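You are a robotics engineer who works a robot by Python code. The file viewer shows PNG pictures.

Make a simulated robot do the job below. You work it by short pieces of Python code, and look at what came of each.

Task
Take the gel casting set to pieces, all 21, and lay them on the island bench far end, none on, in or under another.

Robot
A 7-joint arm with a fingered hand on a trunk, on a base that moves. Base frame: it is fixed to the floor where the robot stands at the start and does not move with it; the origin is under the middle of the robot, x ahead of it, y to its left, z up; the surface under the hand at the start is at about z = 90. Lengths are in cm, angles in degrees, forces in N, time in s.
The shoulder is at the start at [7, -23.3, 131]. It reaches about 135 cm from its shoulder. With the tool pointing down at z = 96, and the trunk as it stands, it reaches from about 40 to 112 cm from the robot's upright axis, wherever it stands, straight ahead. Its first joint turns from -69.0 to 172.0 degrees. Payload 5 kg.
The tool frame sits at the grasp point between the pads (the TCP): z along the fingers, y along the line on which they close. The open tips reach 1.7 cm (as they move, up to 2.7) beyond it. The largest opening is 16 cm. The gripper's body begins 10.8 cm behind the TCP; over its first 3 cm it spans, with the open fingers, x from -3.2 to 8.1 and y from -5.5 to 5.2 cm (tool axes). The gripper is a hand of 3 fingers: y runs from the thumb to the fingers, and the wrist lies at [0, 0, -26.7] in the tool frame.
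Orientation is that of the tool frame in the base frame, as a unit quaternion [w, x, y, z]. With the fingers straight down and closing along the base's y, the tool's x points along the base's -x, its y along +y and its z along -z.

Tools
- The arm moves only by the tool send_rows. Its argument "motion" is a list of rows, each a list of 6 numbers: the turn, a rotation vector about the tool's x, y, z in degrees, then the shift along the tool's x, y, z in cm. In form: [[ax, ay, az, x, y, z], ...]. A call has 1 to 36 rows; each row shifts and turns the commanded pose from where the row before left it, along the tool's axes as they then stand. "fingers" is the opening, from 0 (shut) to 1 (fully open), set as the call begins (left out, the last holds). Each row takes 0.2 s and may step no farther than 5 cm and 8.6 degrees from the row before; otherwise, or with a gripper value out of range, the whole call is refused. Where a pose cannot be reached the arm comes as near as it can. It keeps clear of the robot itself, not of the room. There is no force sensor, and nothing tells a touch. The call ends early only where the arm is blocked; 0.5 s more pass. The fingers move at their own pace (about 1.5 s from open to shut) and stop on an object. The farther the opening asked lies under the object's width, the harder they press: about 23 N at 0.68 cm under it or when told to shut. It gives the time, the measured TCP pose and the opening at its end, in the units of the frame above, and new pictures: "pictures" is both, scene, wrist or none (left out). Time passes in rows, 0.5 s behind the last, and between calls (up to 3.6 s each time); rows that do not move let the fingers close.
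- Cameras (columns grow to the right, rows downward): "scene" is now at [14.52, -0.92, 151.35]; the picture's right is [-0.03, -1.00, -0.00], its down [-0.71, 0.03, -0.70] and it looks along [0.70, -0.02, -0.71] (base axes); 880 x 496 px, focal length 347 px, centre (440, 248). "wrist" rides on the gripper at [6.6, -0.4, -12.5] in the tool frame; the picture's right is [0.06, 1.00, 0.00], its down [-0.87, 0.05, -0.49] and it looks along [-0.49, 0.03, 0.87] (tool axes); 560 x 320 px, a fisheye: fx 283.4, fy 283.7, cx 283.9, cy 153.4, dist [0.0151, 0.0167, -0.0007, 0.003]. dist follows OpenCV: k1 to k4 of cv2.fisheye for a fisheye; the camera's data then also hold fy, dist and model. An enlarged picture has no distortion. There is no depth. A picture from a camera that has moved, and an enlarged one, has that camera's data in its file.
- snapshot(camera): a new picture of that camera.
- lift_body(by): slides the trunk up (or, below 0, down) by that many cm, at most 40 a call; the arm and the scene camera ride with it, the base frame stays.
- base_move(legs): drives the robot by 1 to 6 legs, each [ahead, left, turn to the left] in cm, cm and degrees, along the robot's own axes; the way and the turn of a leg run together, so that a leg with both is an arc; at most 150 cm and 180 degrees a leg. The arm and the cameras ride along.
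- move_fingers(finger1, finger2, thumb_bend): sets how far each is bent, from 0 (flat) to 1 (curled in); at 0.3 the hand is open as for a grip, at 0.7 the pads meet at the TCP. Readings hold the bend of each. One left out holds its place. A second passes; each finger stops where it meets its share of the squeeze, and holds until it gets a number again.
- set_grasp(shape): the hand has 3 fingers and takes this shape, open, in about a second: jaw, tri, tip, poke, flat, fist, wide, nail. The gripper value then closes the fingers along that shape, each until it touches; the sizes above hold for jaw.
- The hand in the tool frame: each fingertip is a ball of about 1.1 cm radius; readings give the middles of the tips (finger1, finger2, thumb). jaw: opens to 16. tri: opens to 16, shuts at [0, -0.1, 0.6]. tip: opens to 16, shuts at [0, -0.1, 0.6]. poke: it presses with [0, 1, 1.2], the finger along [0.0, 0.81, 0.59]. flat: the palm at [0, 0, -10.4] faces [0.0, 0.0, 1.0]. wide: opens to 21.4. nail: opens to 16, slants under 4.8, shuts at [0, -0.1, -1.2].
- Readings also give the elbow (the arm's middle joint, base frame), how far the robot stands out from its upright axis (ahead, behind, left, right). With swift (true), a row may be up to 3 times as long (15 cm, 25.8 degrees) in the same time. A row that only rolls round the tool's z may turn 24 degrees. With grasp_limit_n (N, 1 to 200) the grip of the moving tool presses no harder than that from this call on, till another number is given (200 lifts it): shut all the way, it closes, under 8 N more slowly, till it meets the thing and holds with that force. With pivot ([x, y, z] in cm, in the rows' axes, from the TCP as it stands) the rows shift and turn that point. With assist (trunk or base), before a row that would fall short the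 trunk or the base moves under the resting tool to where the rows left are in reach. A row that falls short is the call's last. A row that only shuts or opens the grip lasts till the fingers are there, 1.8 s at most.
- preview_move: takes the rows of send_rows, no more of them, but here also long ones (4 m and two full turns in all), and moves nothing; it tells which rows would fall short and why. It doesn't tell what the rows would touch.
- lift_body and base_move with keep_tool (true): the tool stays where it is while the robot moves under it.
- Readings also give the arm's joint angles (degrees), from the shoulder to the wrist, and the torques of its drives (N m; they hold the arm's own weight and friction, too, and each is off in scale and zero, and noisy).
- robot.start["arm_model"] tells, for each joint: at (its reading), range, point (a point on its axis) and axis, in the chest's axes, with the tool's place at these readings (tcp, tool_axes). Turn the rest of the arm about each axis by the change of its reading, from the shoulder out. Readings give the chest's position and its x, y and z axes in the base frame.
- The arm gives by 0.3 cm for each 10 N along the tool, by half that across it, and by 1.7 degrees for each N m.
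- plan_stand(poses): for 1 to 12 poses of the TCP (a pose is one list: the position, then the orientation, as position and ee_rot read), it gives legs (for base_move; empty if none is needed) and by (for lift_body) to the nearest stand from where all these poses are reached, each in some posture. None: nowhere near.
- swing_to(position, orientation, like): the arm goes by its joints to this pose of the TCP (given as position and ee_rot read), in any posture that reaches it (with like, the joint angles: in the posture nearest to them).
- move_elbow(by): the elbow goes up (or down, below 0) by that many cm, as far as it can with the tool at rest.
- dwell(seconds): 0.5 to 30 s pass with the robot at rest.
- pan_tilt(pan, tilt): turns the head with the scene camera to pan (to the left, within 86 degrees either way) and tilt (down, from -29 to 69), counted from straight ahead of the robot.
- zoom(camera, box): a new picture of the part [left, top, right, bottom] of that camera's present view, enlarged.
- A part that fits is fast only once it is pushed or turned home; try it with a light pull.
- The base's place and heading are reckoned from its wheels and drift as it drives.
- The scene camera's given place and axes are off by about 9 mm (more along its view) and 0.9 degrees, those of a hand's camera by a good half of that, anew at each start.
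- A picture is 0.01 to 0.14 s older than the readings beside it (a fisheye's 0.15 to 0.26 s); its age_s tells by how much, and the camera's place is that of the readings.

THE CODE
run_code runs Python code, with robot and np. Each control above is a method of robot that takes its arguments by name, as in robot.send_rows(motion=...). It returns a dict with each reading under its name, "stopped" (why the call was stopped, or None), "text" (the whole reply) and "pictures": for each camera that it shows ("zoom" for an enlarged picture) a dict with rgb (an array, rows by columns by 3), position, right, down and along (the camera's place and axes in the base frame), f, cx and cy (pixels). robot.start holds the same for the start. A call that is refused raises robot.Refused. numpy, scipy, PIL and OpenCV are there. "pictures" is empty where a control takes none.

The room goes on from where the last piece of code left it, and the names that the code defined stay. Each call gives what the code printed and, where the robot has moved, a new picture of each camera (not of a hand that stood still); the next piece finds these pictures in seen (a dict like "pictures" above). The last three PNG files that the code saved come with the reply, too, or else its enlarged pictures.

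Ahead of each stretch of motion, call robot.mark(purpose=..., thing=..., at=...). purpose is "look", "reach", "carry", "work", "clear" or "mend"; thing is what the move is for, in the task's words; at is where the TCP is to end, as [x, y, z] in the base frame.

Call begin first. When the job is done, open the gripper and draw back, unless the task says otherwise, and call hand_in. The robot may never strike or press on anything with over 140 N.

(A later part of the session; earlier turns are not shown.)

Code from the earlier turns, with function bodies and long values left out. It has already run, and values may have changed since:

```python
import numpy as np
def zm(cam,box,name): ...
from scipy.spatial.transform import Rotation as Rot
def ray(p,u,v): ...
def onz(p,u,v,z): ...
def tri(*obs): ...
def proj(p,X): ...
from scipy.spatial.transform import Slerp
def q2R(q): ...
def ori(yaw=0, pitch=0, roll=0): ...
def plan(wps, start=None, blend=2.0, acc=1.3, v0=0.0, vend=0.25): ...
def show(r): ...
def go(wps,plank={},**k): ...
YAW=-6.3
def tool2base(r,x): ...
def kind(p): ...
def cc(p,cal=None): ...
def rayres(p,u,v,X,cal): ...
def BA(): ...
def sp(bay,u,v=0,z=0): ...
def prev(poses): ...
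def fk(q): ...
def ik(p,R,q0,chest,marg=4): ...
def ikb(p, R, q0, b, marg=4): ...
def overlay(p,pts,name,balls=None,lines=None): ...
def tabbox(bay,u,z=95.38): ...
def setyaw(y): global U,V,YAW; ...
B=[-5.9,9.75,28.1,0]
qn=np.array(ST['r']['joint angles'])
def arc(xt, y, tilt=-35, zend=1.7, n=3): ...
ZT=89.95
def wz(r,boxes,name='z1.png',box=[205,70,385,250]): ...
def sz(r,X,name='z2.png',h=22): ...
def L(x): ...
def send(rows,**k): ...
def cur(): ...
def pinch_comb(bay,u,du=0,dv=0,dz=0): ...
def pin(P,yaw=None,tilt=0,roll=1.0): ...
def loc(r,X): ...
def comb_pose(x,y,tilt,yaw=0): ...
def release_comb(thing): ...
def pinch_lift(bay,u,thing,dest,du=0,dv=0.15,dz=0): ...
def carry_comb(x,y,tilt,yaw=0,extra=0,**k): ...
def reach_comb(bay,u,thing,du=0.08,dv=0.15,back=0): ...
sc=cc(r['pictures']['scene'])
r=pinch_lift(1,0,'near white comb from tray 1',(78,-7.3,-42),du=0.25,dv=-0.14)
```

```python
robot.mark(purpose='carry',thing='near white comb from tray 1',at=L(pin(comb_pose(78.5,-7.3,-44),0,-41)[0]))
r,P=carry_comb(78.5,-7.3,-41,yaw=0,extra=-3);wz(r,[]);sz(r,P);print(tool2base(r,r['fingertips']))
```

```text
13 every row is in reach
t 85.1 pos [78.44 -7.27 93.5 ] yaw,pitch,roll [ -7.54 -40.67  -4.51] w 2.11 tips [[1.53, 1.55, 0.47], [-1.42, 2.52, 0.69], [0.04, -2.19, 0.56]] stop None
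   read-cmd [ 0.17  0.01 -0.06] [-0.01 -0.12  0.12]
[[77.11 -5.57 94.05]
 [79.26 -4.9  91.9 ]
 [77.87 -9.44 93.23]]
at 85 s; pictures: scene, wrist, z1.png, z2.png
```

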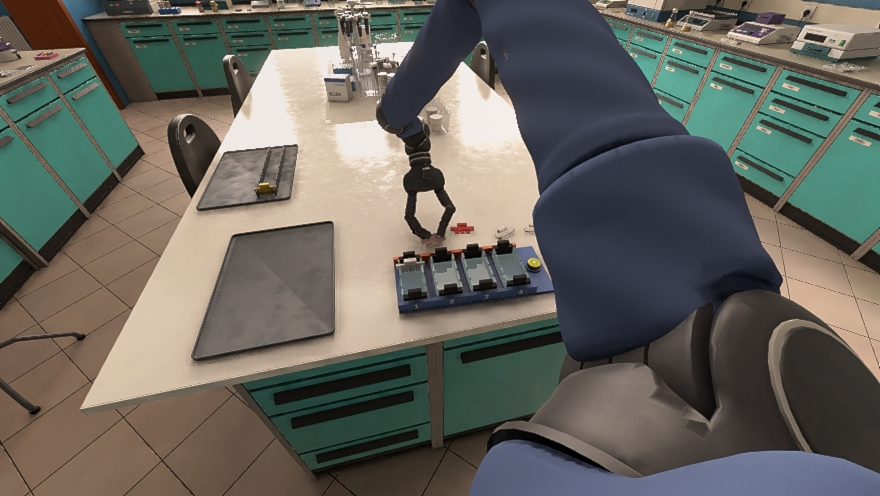

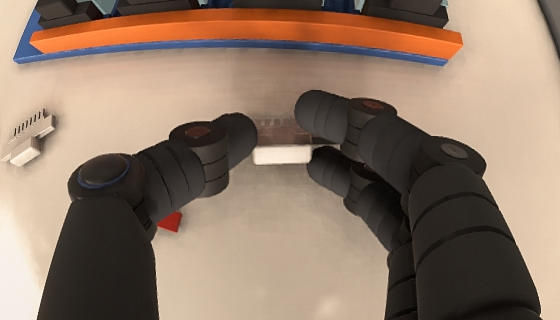

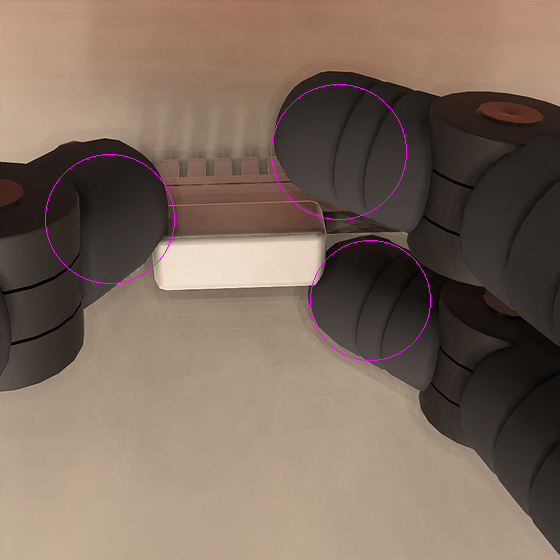

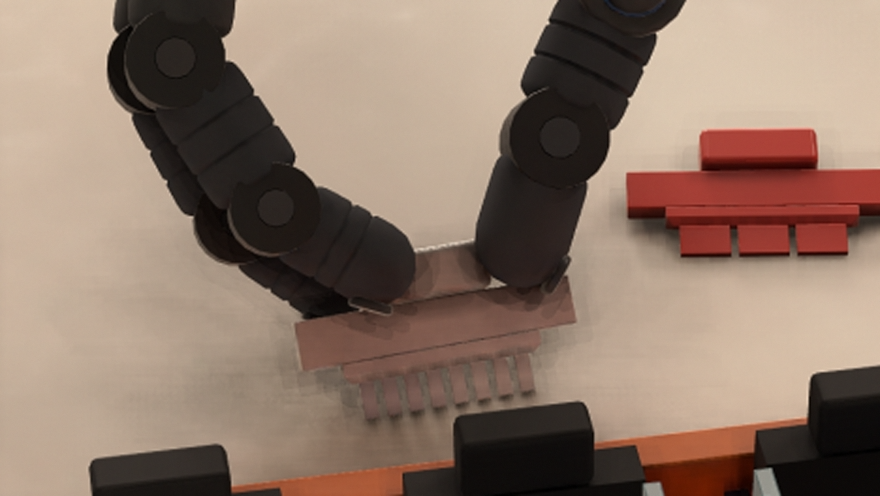

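```python
zm('wrist',[370,0,480,90],'z3.png')
release_comb('near white comb from tray 1')
r=reach_comb(1,3.5,'far white comb in tray 1',du=0.25,dv=-0.12)
```

```text
t 87.2 pos [79.09 -7.26 94.61] yaw,pitch,roll [ -7.63 -40.57  -4.41] w 3.76 tips [[1.56, 2.87, 0.65], [-1.53, 3.04, 0.57], [-0.06, -3.14, 0.47]] stop None
   read-cmd [-0.17  0.03 -0.08] [ 0.05 -0.24 -0.03]
t 90.0 pos [66.54  1.29 95.59] yaw,pitch,roll [-11.36  -0.2    0.9 ] w 3.76 tips [[1.56, 2.87, 0.65], [-1.53, 3.04, 0.57], [-0.06, -3.14, 0.47]] stop None
   read-cmd [-0.22 -0.02 -0.1 ] [-0.07  0.12  0.24]
[[-1.99  2.87 94.99]
 [ 1.1   2.74 95.06]
 [-0.96 -3.27 95.07]]
at 90 s; pictures: scene, wrist, z3.png, z1.png, z2.png
```

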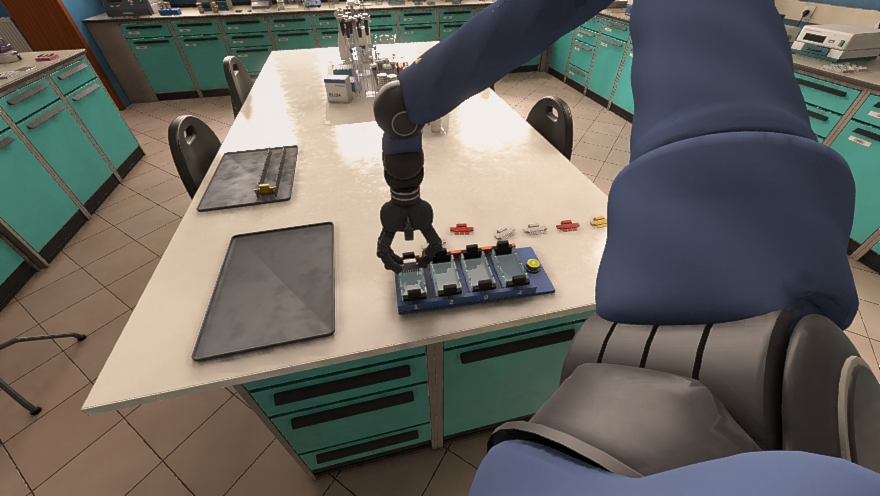

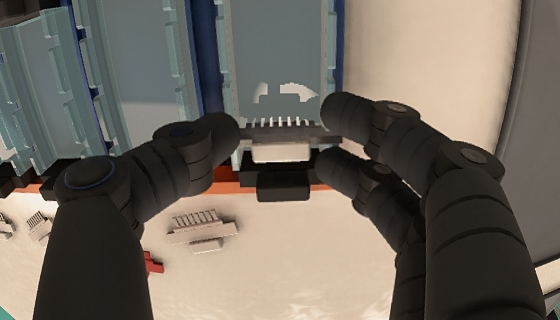

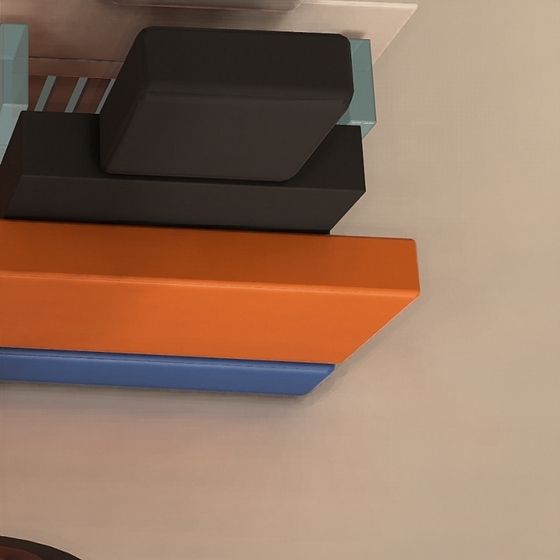

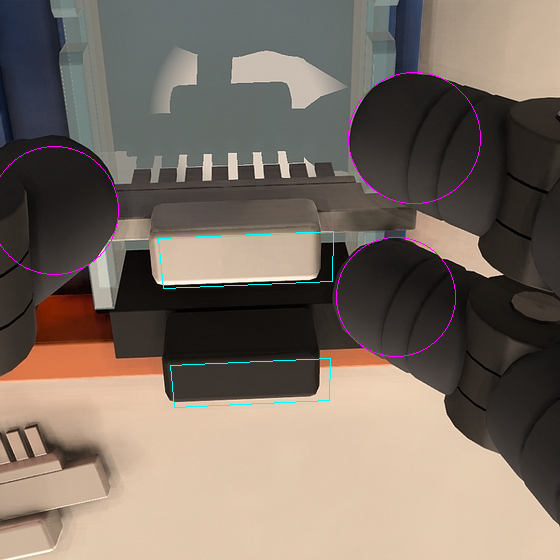

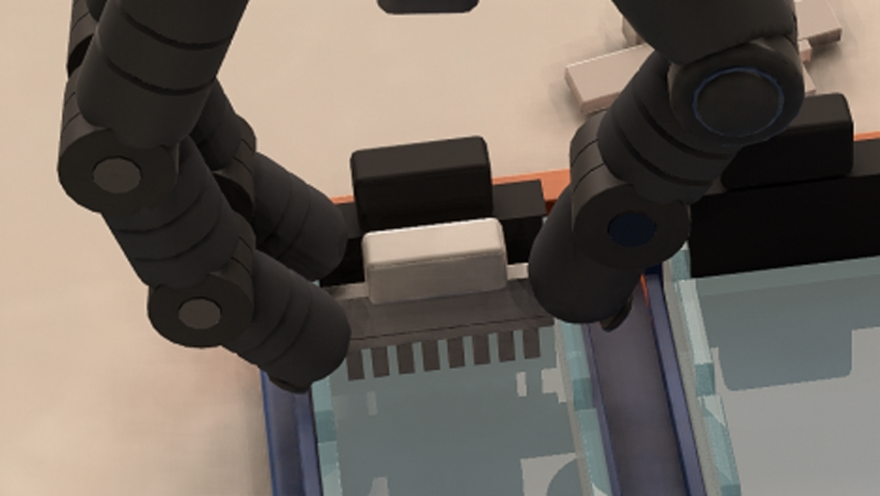

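```python
r=pinch_lift(1,3.5,'far white comb from tray 1',(78.5,2.7,-38),du=0.22,dv=-0.1)
```

```text
t 91.5 pos [66.6   1.25 95.77] yaw,pitch,roll [-11.25  -0.11   1.14] w 2.29 tips [[1.43, 1.48, 0.38], [-1.52, 2.5, 0.74], [0.02, -2.21, 0.4]] stop None
   read-cmd [-0.13 -0.08  0.08] [ 0.15 -0.02  0.35]
[[-1.93  1.44 95.42]
 [ 1.1   2.18 95.08]
 [-0.88 -2.37 95.33]]
t 92.6 pos [66.52  1.18 97.73] yaw,pitch,roll [-11.36  -0.11   1.14] w 2.09 tips [[1.41, 1.35, 0.37], [-1.52, 2.5, 0.74], [0.02, -2.15, 0.52]] stop None
   read-cmd [-0.21 -0.15  0.04] [ 0.15 -0.02  0.24]
at 93 s; pictures: scene, wrist, z1.png, z2.png
```

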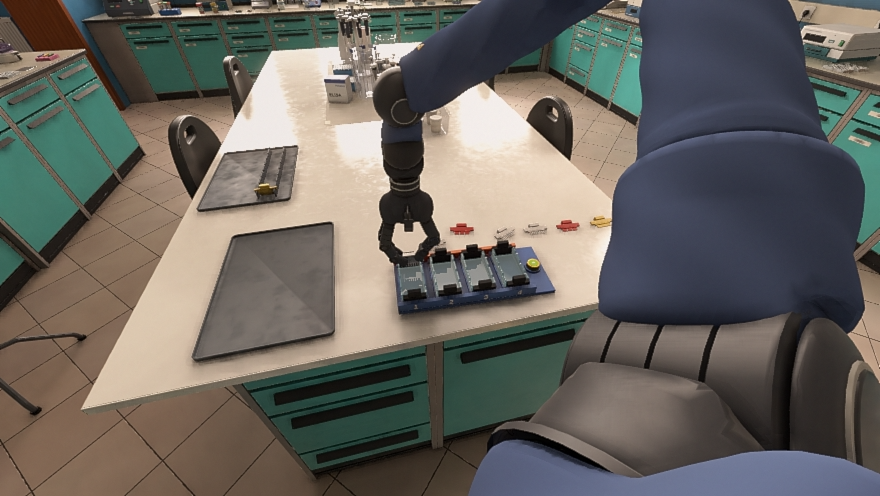

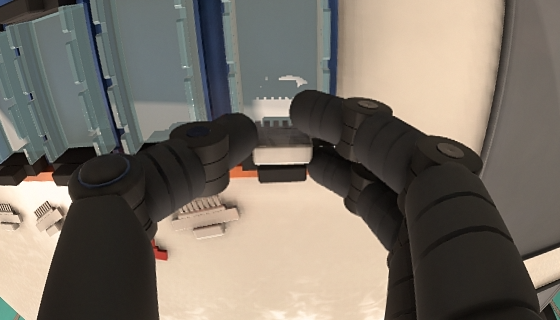

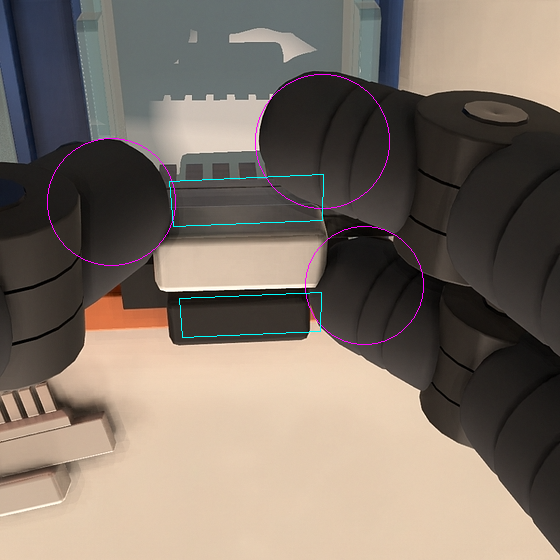

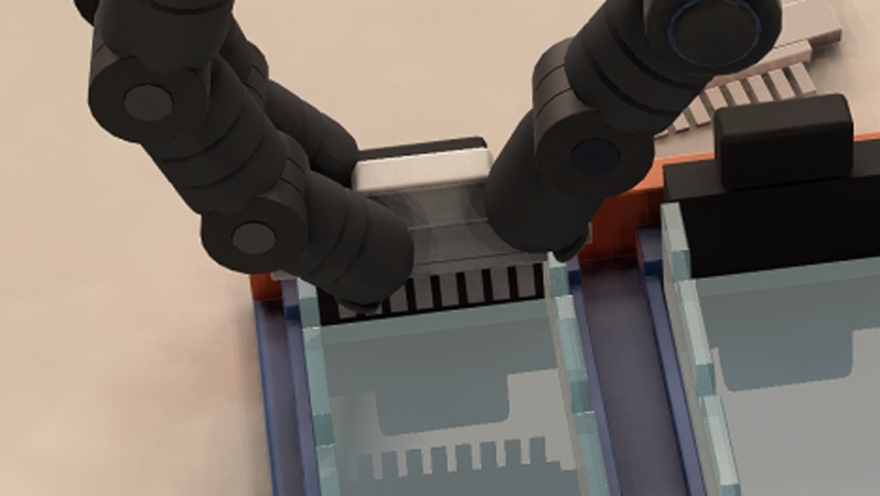

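```python
robot.mark(purpose='carry',thing='far white comb from tray 1',at=L(pin(comb_pose(78.5,2.9,-42),0,-38)[0]))
r,P=carry_comb(78.5,2.9,-38,yaw=0,extra=-4);wz(r,[]);sz(r,P);print(tool2base(r,r['fingertips']))
```

```text
12 every row is in reach
t 95.5 pos [77.97  3.   93.61] yaw,pitch,roll [ -7.3  -37.8   -3.96] w 2.04 tips [[1.54, 1.69, 0.51], [-1.49, 2.44, 0.71], [-0.09, -2.38, 0.57]] stop None
   read-cmd [-0.26  0.08 -0.02] [ 0.05 -0.03  0.01]
[[76.59  4.84 94.06]
 [78.91  5.28 92.  ]
 [77.49  0.63 93.24]]
at 96 s; pictures: scene, wrist, z1.png, z2.png
```

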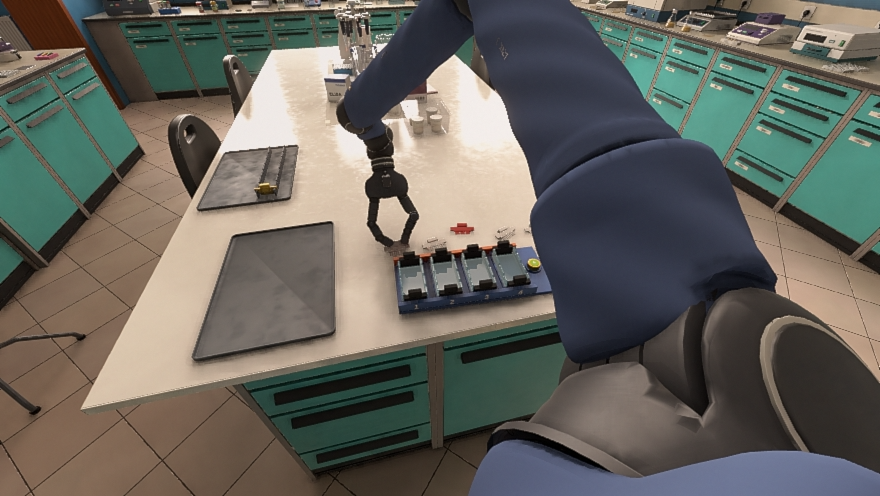

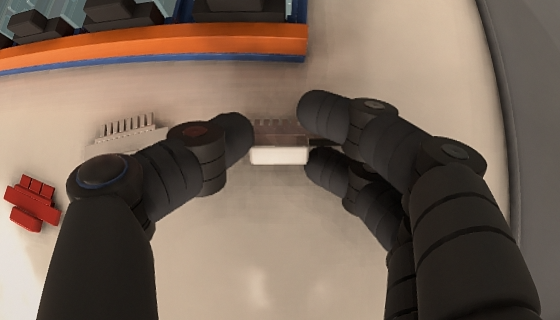

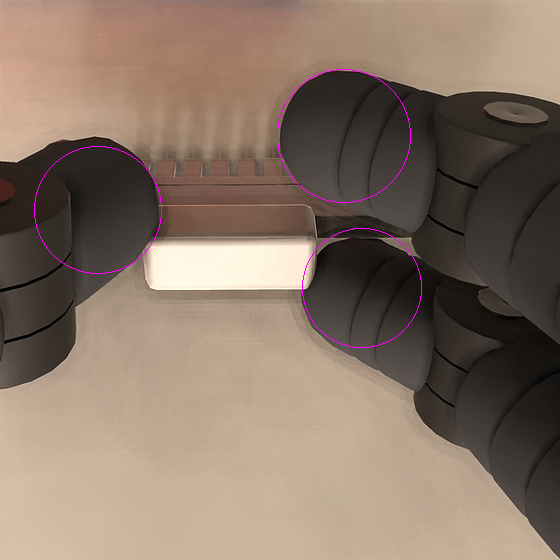

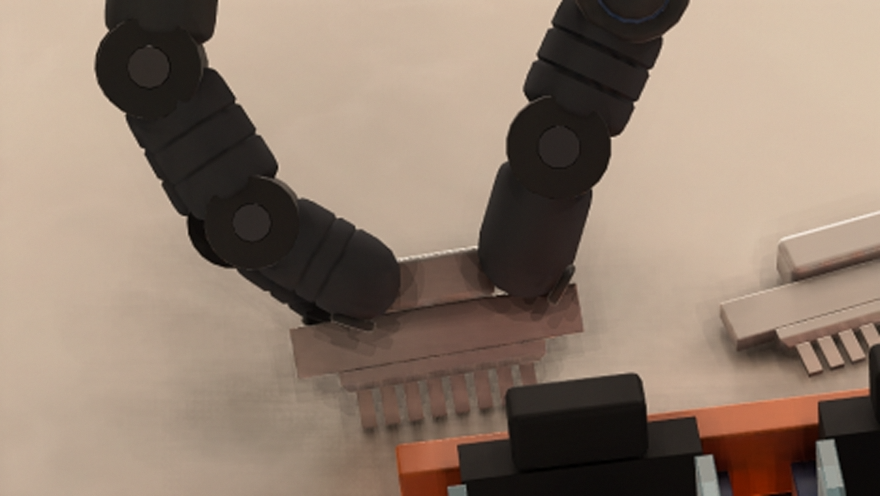

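```python
PC3=np.array([0,-0.05,0.52]);ZD=94.75
def pd(P,yaw=None):
    R=ori((YAW if yaw is None else yaw)+90)
    return np.array(P)-R.apply(PC3),R
print([[float(round(ikb(*pd([x,y,93.7],0),qn,B,3)[1],1)) for y in (3,-6,-15,-24,-33)] for x in (88.5,94.5)])
print([[float(round(ikb(*pd(sp(b,u,z=z)),qn,B,3)[1],1)) for b in (1,2,3,4)] for u,z in ((-6.2,94.7),(-6.2,101),(6.2,94.7))])
release_comb('far white comb from tray 1')
def reach_dam(bay,u,thing,du=0.15,dv=0.0,zup=99.5,dz=0,k=0.25):
    p0,Rc=cur();p,R=pd(sp(bay,u+du,dv,z=ZD))
    robot.mark(purpose='reach',thing=thing,at=L(p))
    up=np.array([p0[0],p0[1],zup]);Rm=Slerp([0,1],Rot.concatenate([Rc,R]))(k)
    rows=plan([(up,Rm,3.0,2.0),(p+[0,0,4.6],R,4.3,2.3),(p+[0,0,1.5],R,2.0,0),(p+[0,0,dz],R,0.8)])
    pv=robot.preview_move(motion=rows)['text'];print(len(rows),pv.split('\n')[0]);assert pv.startswith('every row')
    r=send(rows,fingers=2.5/16,pictures='both')
    wz(r,[tabbox(bay,u)]);sz(r,sp(bay,u,z=94.5));print(loc(r,sp(bay,u)));return r
r=reach_dam(1,6.2,'far dam of tray 1',du=0.25,dv=-0.1,dz=1.0,zup=100.5)
```

```text
[[0.0, 0.0, 0.0, 0.0, 0.0], [0.0, 0.0, 0.0, 0.0, 0.0]]
[[0.0, 0.0, 0.0, 0.0], [0.0, 0.0, 0.0, 0.0], [0.0, 0.0, 0.0, 0.0]]
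t 97.5 pos [78.98  2.86 94.71] yaw,pitch,roll [ -7.28 -37.65  -3.94] w 3.65 tips [[1.49, 2.92, 0.6], [-1.49, 2.98, 0.66], [0.0, -3.12, 0.53]] stop None
   read-cmd [-0.17 -0.05 -0.11] [ 0.04 -0.18  0.02]
17 every row is in reach
t 101.3 pos [69.83  0.93 96.39] yaw,pitch,roll [83.92  0.09 -0.08] w 2.56 tips [[1.46, 2.31, 0.69], [-1.48, 2.25, 0.65], [-0.03, -2.41, 0.56]] stop None
   read-cmd [-0.31 -0.04  0.12] [ 0.08 -0.09 -0.28]
[[-2.42 -1.62 95.69]
 [-2.35  1.32 95.74]
 [ 2.31 -0.15 95.83]]
at 101 s; pictures: scene, wrist, z1.png, z2.png
```

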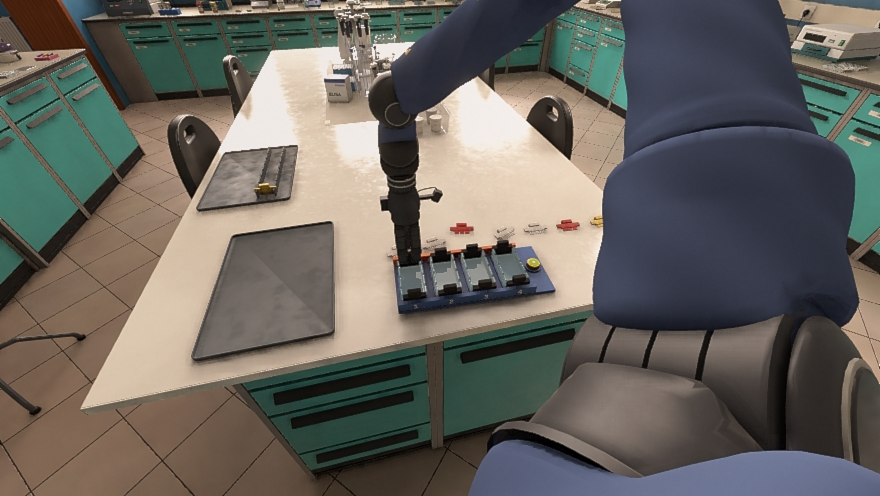

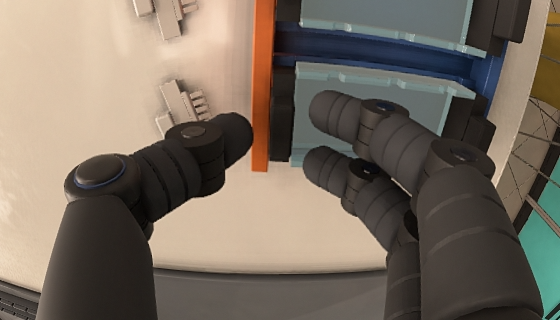

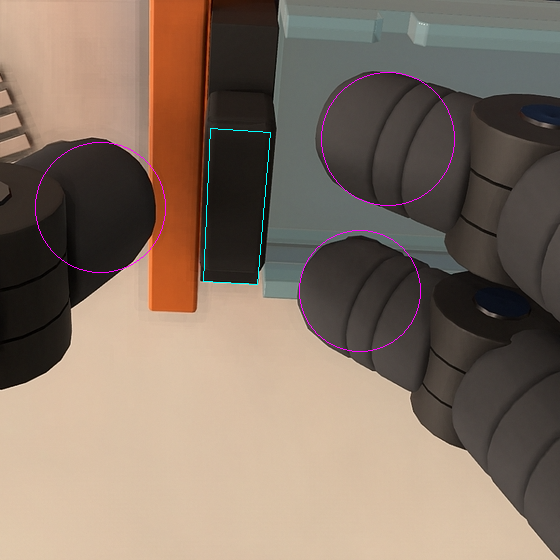

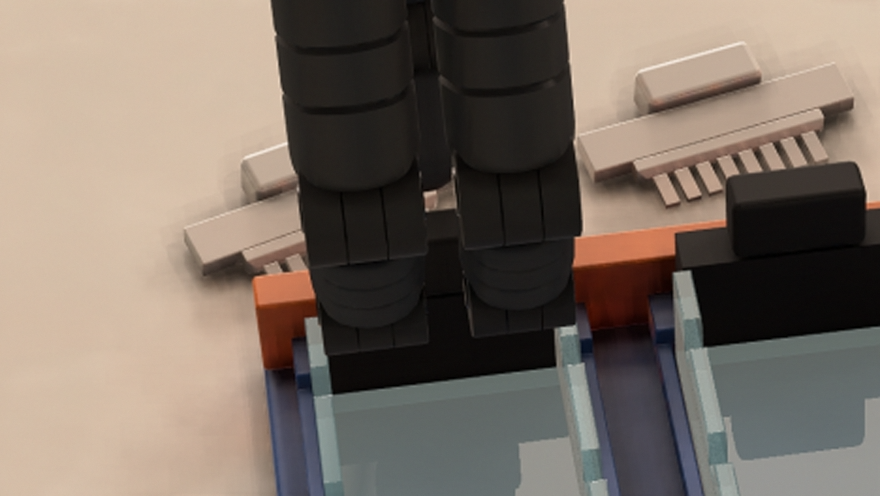

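```python
p,R=pd(sp(1,6.2+0.18,0.0,z=ZD))
r=go([(p,R,0.7)])
r=send([[0]*6],fingers=0.0,grasp_limit_n=20,pictures='wrist');print(loc(r,sp(1,6.2)),r['joint torques']);wz(r,[tabbox(1,6.2)],'z3.png')
robot.mark(purpose='work',thing='far dam of tray 1',at=L(p+[0,0,1.0]))
r=go([(p+[0,0,1.0],R,0.4)],pictures='both');print(r['joint torques'])
wz(r,[tabbox(1,6.2)]);sz(r,sp(1,4.2,z=94.5));
```

```text
t 102.1 pos [70.05  0.94 95.37] yaw,pitch,roll [83.92  0.09 -0.08] w 2.56 tips [[1.46, 2.31, 0.69], [-1.48, 2.25, 0.65], [-0.03, -2.41, 0.56]] stop None
   read-cmd [-0.03 -0.14  0.1 ] [ 0.08 -0.09 -0.28]
t 103.5 pos [70.07  0.93 95.32] yaw,pitch,roll [84.    0.09 -0.08] w 0.87 tips [[1.52, 1.44, 0.6], [-1.53, 1.55, 0.55], [-0.04, -1.37, 0.4]] stop None
   read-cmd [-0.01 -0.15  0.05] [ 0.08 -0.09 -0.2 ]
[[-1.31 -1.66 94.72]
 [-1.41  1.39 94.77]
 [ 1.5  -0.11 94.92]] [39.81, 13.37, 15.01, -2.92, -0.1, 0.06, -0.16]
t 104.7 pos [69.8   0.85 96.39] yaw,pitch,roll [84.    0.01 -0.16] w 0.87 tips [[1.52, 1.44, 0.6], [-1.53, 1.55, 0.55], [-0.04, -1.37, 0.4]] stop None
   read-cmd [-0.28 -0.23  0.12] [-0.01 -0.16 -0.2 ]
[39.66, 13.86, 14.5, -2.09, -0.03, 0.47, -0.03]
at 105 s; pictures: scene, wrist, z3.png, z1.png, z2.png
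```

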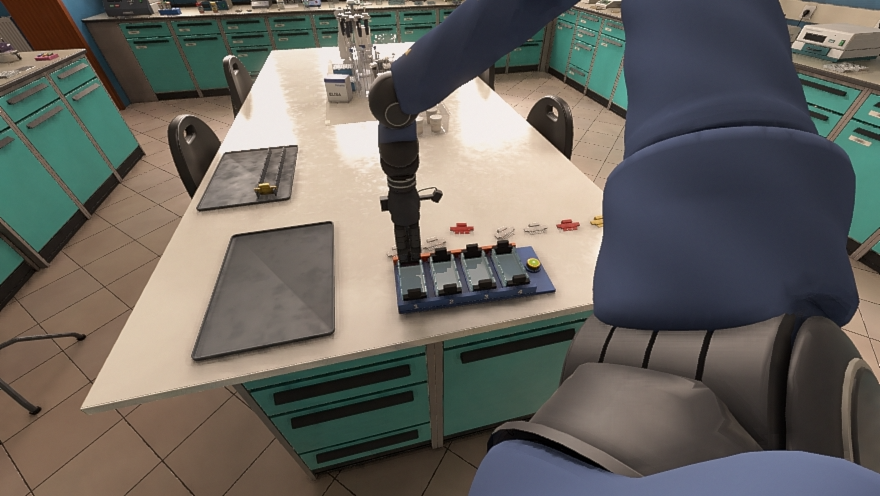

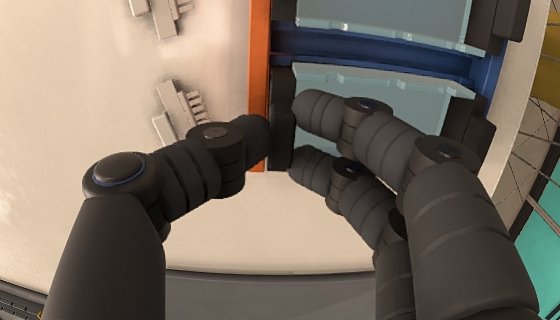

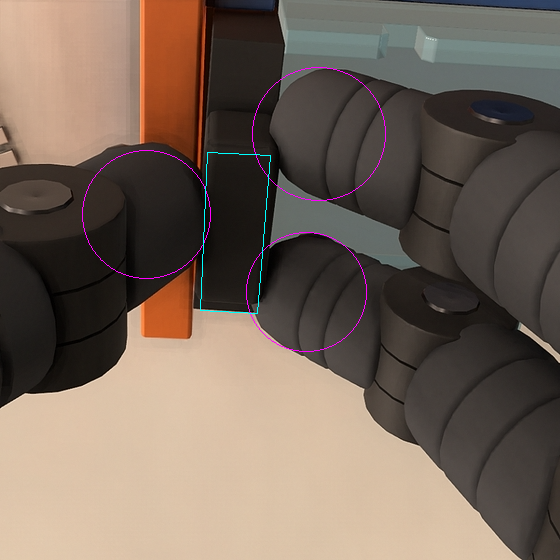

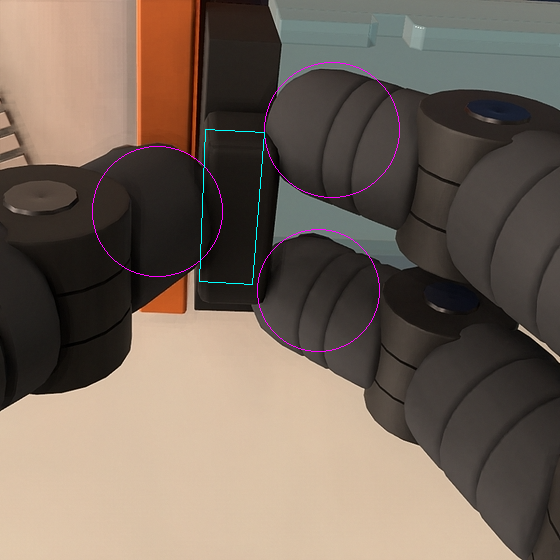

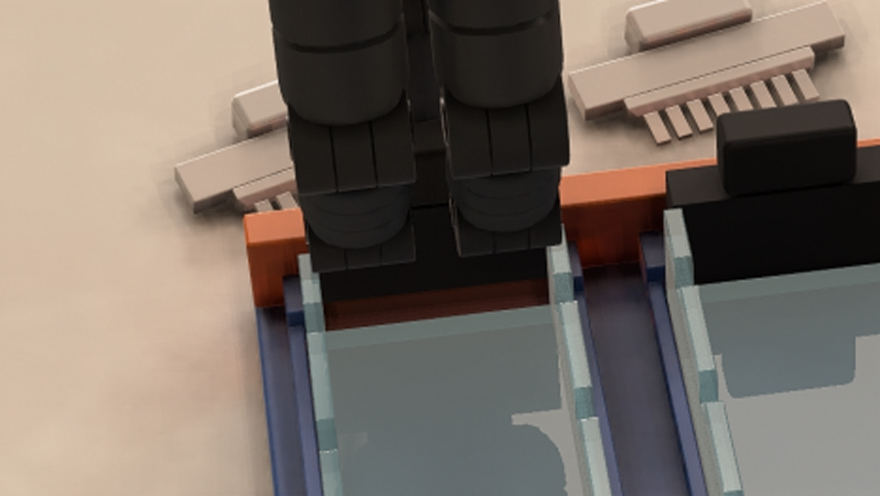

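```python
HD=3.8
def carry_dam(x,y,dz=0,zup=100.3,yaw=-3,**k):
    p0,Rc=cur();p,R=pd([x,y,ZT+HD],yaw)
    top=np.array([p0[0],p0[1],zup+0.5]);mid=np.array([p[0],p[1],98.5])
    w=[(top,Rc,2.2,1.3),(mid,R,4.3,3.0),(p+[0,0,1.0],R,2.2,0)]
    if dz<1: w.append((p+[0,0,dz],R,0.55))
    rows=plan(w)
    pv=robot.preview_move(motion=rows)['text'];print(len(rows),pv.split('\n')[0]);assert pv.startswith('every row')
    return send(rows,pictures='both',**k)
robot.mark(purpose='carry',thing='far dam of tray 1',at=L(pd([95,2,ZT+HD],-3)[0]))
r=carry_dam(95,2,dz=1);Wd=wz(r,[],box=[195,30,385,220]);Sd=sz(r,[95,2,93],h=18);print(tool2base(r,r['fingertips']))
```

```text
12 every row is in reach
t 107.5 pos [94.96  2.01 95.35] yaw,pitch,roll [86.76  0.17 -0.16] w 0.87 tips [[1.52, 1.44, 0.6], [-1.53, 1.55, 0.55], [-0.04, -1.37, 0.4]] stop None
   read-cmd [0.01 0.01 0.08] [ 0.16 -0.17 -0.24]
[[93.44  0.58 94.74]
 [93.5   3.63 94.8 ]
 [96.33  1.97 94.95]]
at 108 s; pictures: scene, wrist, z1.png, z2.png
```

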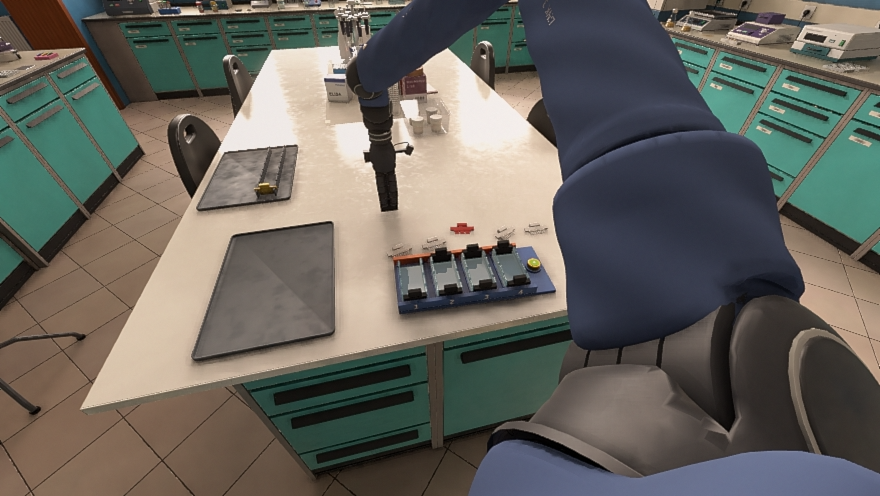

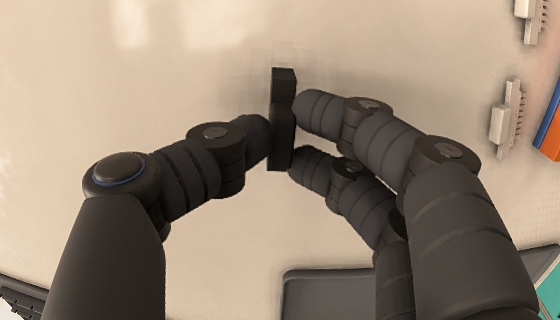

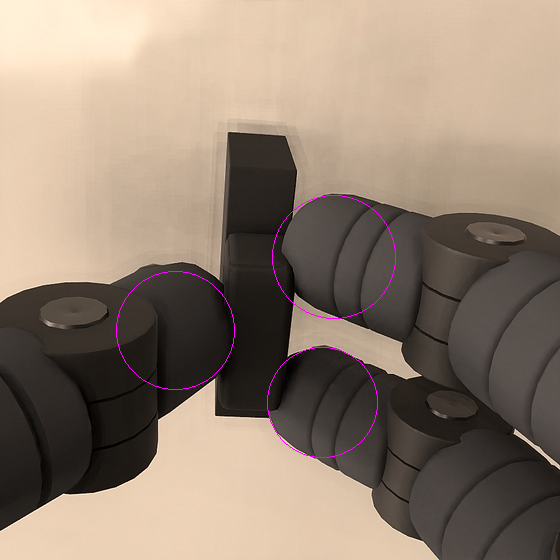

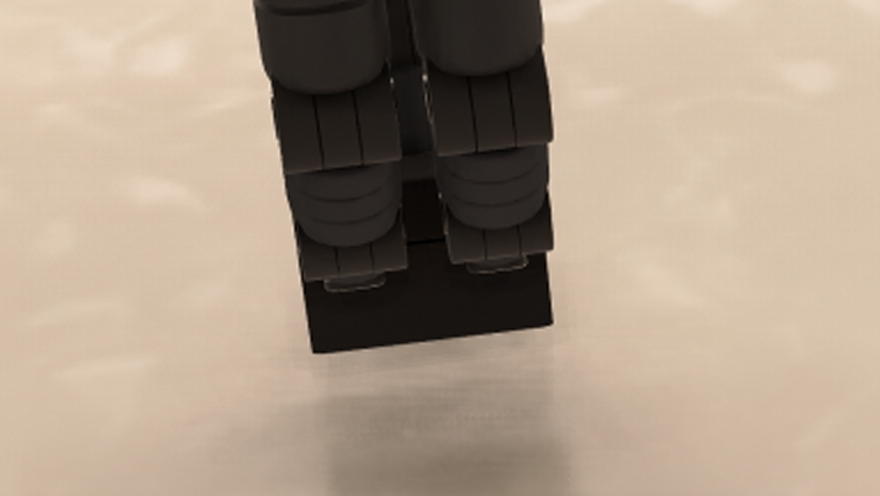

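```python
print(tri((cc(Wd),286,135),(cc(Sd),553,324)))
o,d=ray(cc(Wd),297,170);X=o+d*(93.87-o[2])/d[2];print('top corner',X,onz(cc(Wd),226,168,93.87))
o,d=ray(cc(Wd),286,135);print('bottom corner',o+d*(X[1]-o[1])/d[1]);o,d=ray(cc(Wd),228,132);print(o+d*(X[1]-0.06-o[1])/d[1])
c=cc(Sd)
for uv in ((553,324),(313,353),(425,243),(420,178)):
    o,d=ray(c,*uv);print(uv,o+d*(94.42-o[0])/d[0])
```

```text
(array([94.26, -0.47, 90.95]), [0.26, 0.26])
top corner [94.11 -0.76 93.87] [95.39 -0.78 93.87]
bottom corner [94.2  -0.76 91.06]
[95.44 -0.82 91.1 ]
(553, 324) [94.42 -0.24 90.94]
(313, 353) [94.42  5.09 91.2 ]
(425, 243) [94.42  2.36 93.61]
(420, 178) [94.42  2.29 95.29]
at 108 s; pictures: none, as the robot has not moved
```

```python
HD=3.68
p,R=pd([95,2,ZT+HD],-3)
r=go([(p,R,0.5)],pictures='scene');sz(r,[95,2,93],'z3.png',h=18);print(r['joint torques'])
def release_dam(thing):
    p0,Rc=cur()
    robot.mark(purpose='clear',thing=thing,at=L(p0))
    return send([[0]*6],fingers=2.5/16)
r=release_dam('far dam of tray 1')
r=reach_dam(1,-6.2,'near dam of tray 1',du=0.18,dv=0.0,zup=99.3,k=0.0)
```

```text
t 108.3 pos [94.99  1.92 94.33] yaw,pitch,roll [86.76  0.17 -0.16] w 0.87 tips [[1.52, 1.44, 0.6], [-1.53, 1.55, 0.55], [-0.04, -1.37, 0.4]] stop None
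   read-cmd [ 0.04 -0.08  0.18] [ 0.16 -0.17 -0.24]
[53.29, 9.11, 12.04, -5.67, 0.25, -0.02, 0.11]
t 109.5 pos [94.8   1.89 94.21] yaw,pitch,roll [86.76  0.17 -0.32] w 2.49 tips [[1.49, 2.33, 0.63], [-1.47, 2.33, 0.55], [-0.03, -2.48, 0.49]] stop None
   read-cmd [-0.15 -0.11  0.06] [ 0.15 -0.33 -0.24]
16 every row is in reach
t 113.2 pos [57.62  2.17 95.39] yaw,pitch,roll [84.09 -0.    0.  ] w 2.45 tips [[1.49, 2.33, 0.63], [-1.47, 2.33, 0.55], [-0.03, -2.48, 0.49]] stop None
   read-cmd [-0.12 -0.16  0.12] [-0.   -0.   -0.11]
[[-2.31 -1.66 94.76]
 [-2.3   1.3  94.84]
 [ 2.5  -0.15 94.9 ]]
at 113 s; pictures: scene, wrist, z3.png, z1.png, z2.png
```

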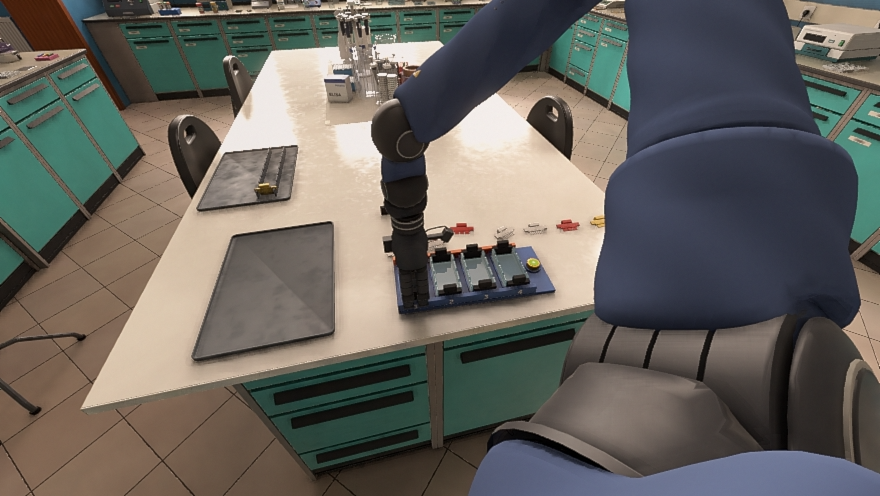

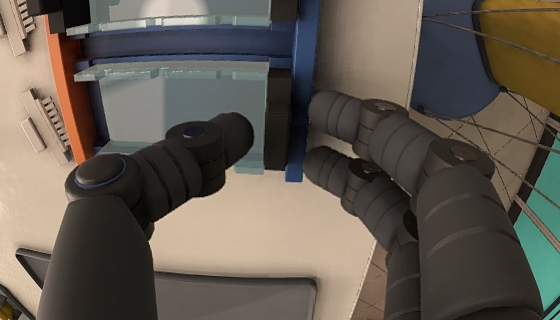

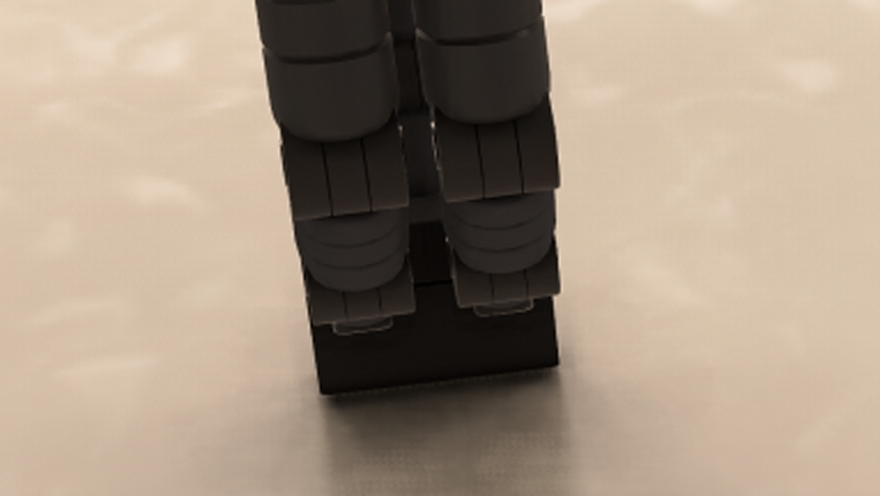

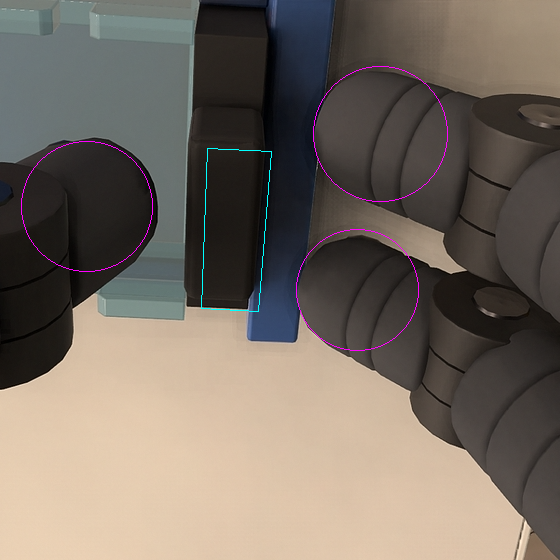

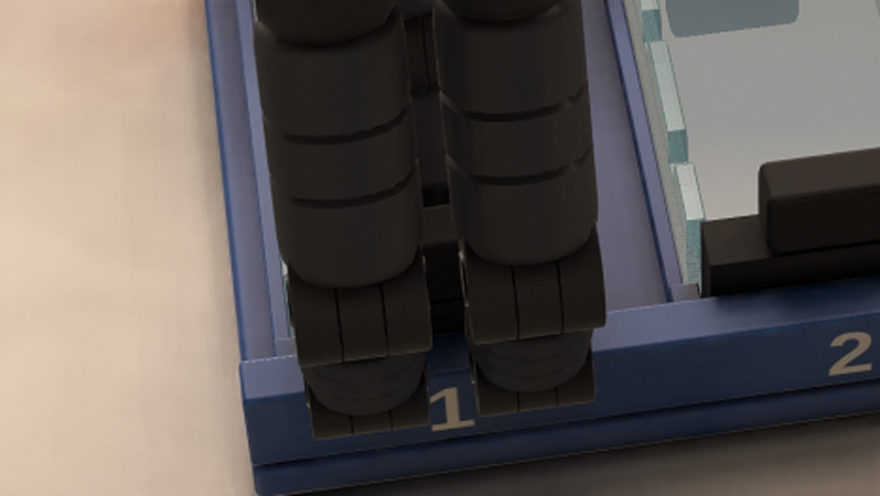

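```python
def grip_dam(bay,u,du,dv):
    p,R=pd(sp(bay,u+du,dv,z=ZD))
    r=send(plan([(p,R,0.6)])+[[0]*6]*2,fingers=0.0,grasp_limit_n=20);print(loc(r,sp(bay,u)))
    assert 0.5<r['width']<1.35
    return r
def carry_dam(x,y,thing,zup=100.3,yaw=-3,**k):
    p0,Rc=cur();p,R=pd([x,y,ZT+HD],yaw)
    robot.mark(purpose='carry',thing=thing,at=L(p))
    top=np.array([p0[0],p0[1],zup+0.7]);mid=np.array([p[0],p[1],zup])
    rows=plan([(p0+[0,0,2.2],Rc,0.9,0),(top,Rc,2.4,1.5),(mid,R,4.3,3.0),(p+[0,0,0.9],R,2.4,0),(p,R,0.5)])
    pv=robot.preview_move(motion=rows)['text'];print(len(rows),pv.split('\n')[0]);assert pv.startswith('every row')
    r=send(rows,pictures='both',**k);wz(r,[],box=[195,30,385,220]);sz(r,[x,y,93],h=24);return r
grip_dam(1,-6.2,0.35,-0.03)
r=carry_dam(88.5,2,'near dam of tray 1')
```

```text
t 114.3 pos [57.73  2.21 95.35] yaw,pitch,roll [84.09  0.09 -0.08] w 0.78 tips [[1.53, 1.46, 0.68], [-1.55, 1.44, 0.64], [-0.05, -1.56, 0.48]] stop None
   read-cmd [-0.18 -0.07  0.08] [ 0.08 -0.08 -0.11]
[[-1.33 -1.65 94.67]
 [-1.31  1.43 94.71]
 [ 1.69 -0.07 94.87]]
17 every row is in reach
t 118.0 pos [88.38  2.09 94.1 ] yaw,pitch,roll [86.84  0.08  0.08] w 0.78 tips [[1.53, 1.46, 0.68], [-1.51, 1.4, 0.64], [-0.02, -1.4, 0.35]] stop None
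   read-cmd [-0.07  0.09 -0.05] [ 0.08  0.08 -0.16]
at 118 s; pictures: scene, wrist, z1.png, z2.png
```

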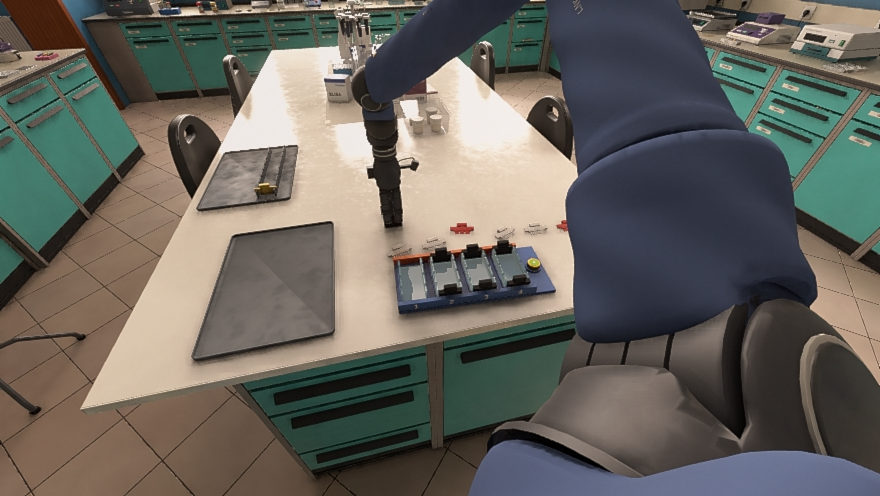

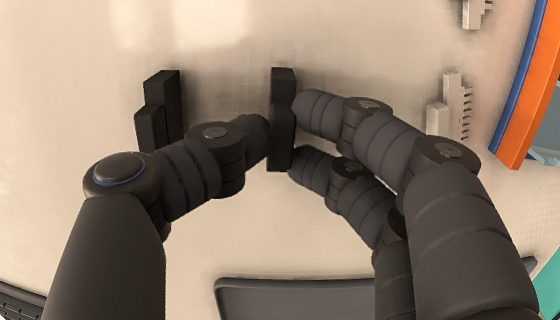

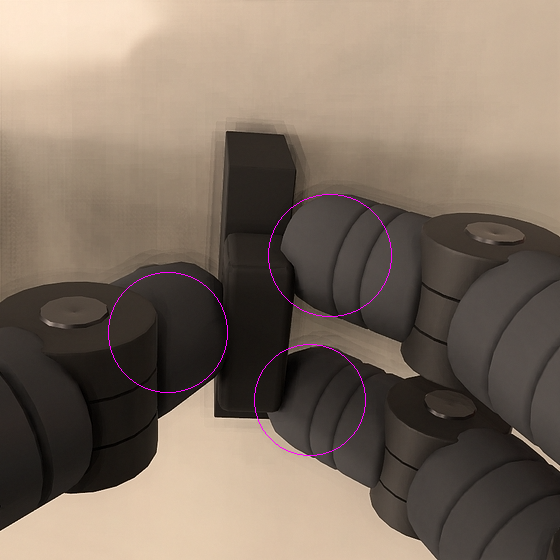

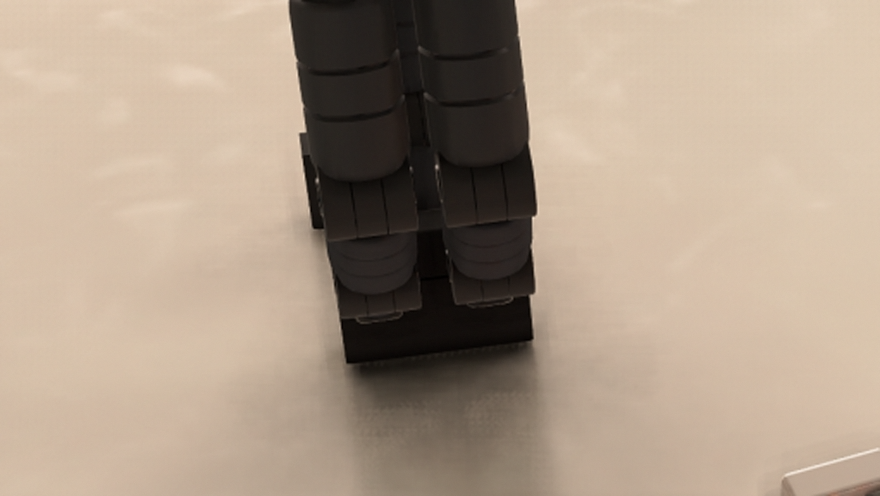

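```python
release_dam('near dam of tray 1')
r=reach_dam(2,6.2,'far dam of tray 2',du=0.16,dv=0.05,zup=99.5,k=0.0)
```

```text
t 119.3 pos [88.25  2.14 93.94] yaw,pitch,roll [86.84  0.08  0.08] w 2.49 tips [[1.49, 2.31, 0.62], [-1.53, 2.3, 0.74], [0.04, -2.35, 0.54]] stop None
   read-cmd [-0.2   0.14 -0.21] [ 0.08  0.08 -0.16]
13 every row is in reach
t 122.3 pos [68.92 -6.84 95.3 ] yaw,pitch,roll [84. -0.  0.] w 2.44 tips [[1.48, 2.28, 0.7], [-1.53, 2.3, 0.74], [0.04, -2.35, 0.54]] stop None
   read-cmd [-0.33  0.07  0.03] [-0.   0.  -0.2]
[[-2.51 -1.39 94.6 ]
 [-2.52  1.62 94.56]
 [ 2.13  0.04 94.76]]
at 122 s; pictures: scene, wrist, z1.png, z2.png
```

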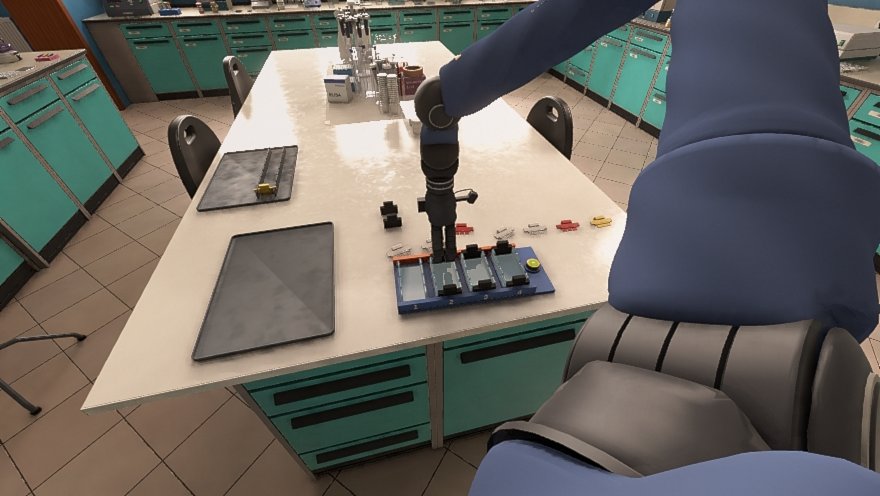

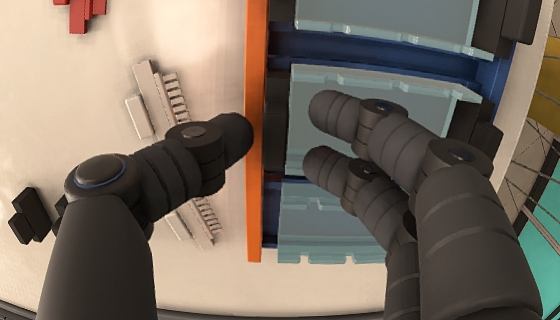

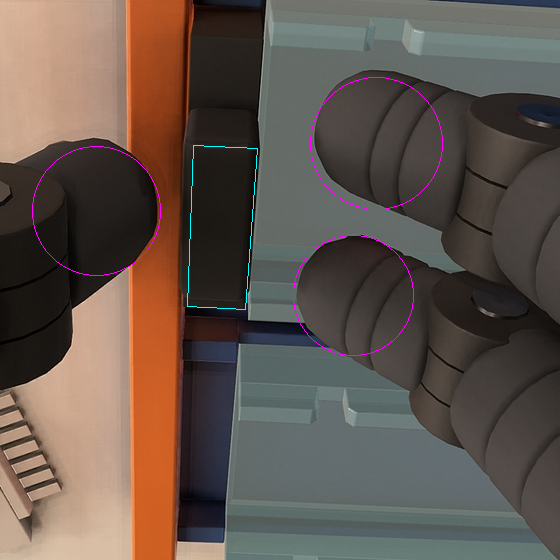

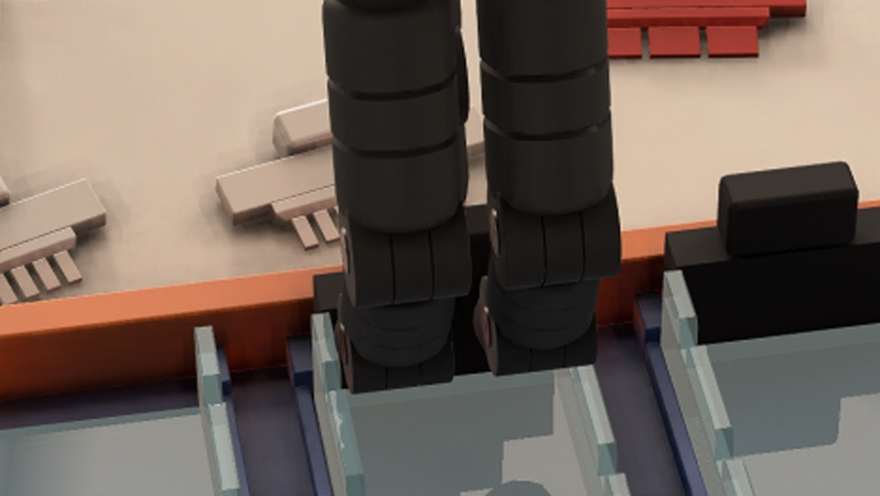

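```python
grip_dam(2,6.2,0.40,0.03)
r=carry_dam(94.6,-6.5,'far dam of tray 2')
```

```text
t 123.4 pos [69.09 -6.94 95.11] yaw,pitch,roll [84. -0.  0.] w 0.71 tips [[1.41, 1.44, 0.7], [-1.48, 1.42, 0.55], [0.0, -1.58, 0.52]] stop None
   read-cmd [-0.4   0.01 -0.16] [-0.   0.  -0.2]
[[-1.49 -1.4  94.41]
 [-1.46  1.49 94.56]
 [ 1.53 -0.   94.59]]
16 every row is in reach
t 127.4 pos [94.35 -6.27 94.19] yaw,pitch,roll [86.76 -0.08 -0.08] w 0.77 tips [[1.46, 1.33, 0.6], [-1.48, 1.42, 0.55], [0.05, -1.56, 0.39]] stop None
   read-cmd [-0.2   0.23  0.04] [-0.08 -0.08 -0.24]
at 127 s; pictures: scene, wrist, z1.png, z2.png
```

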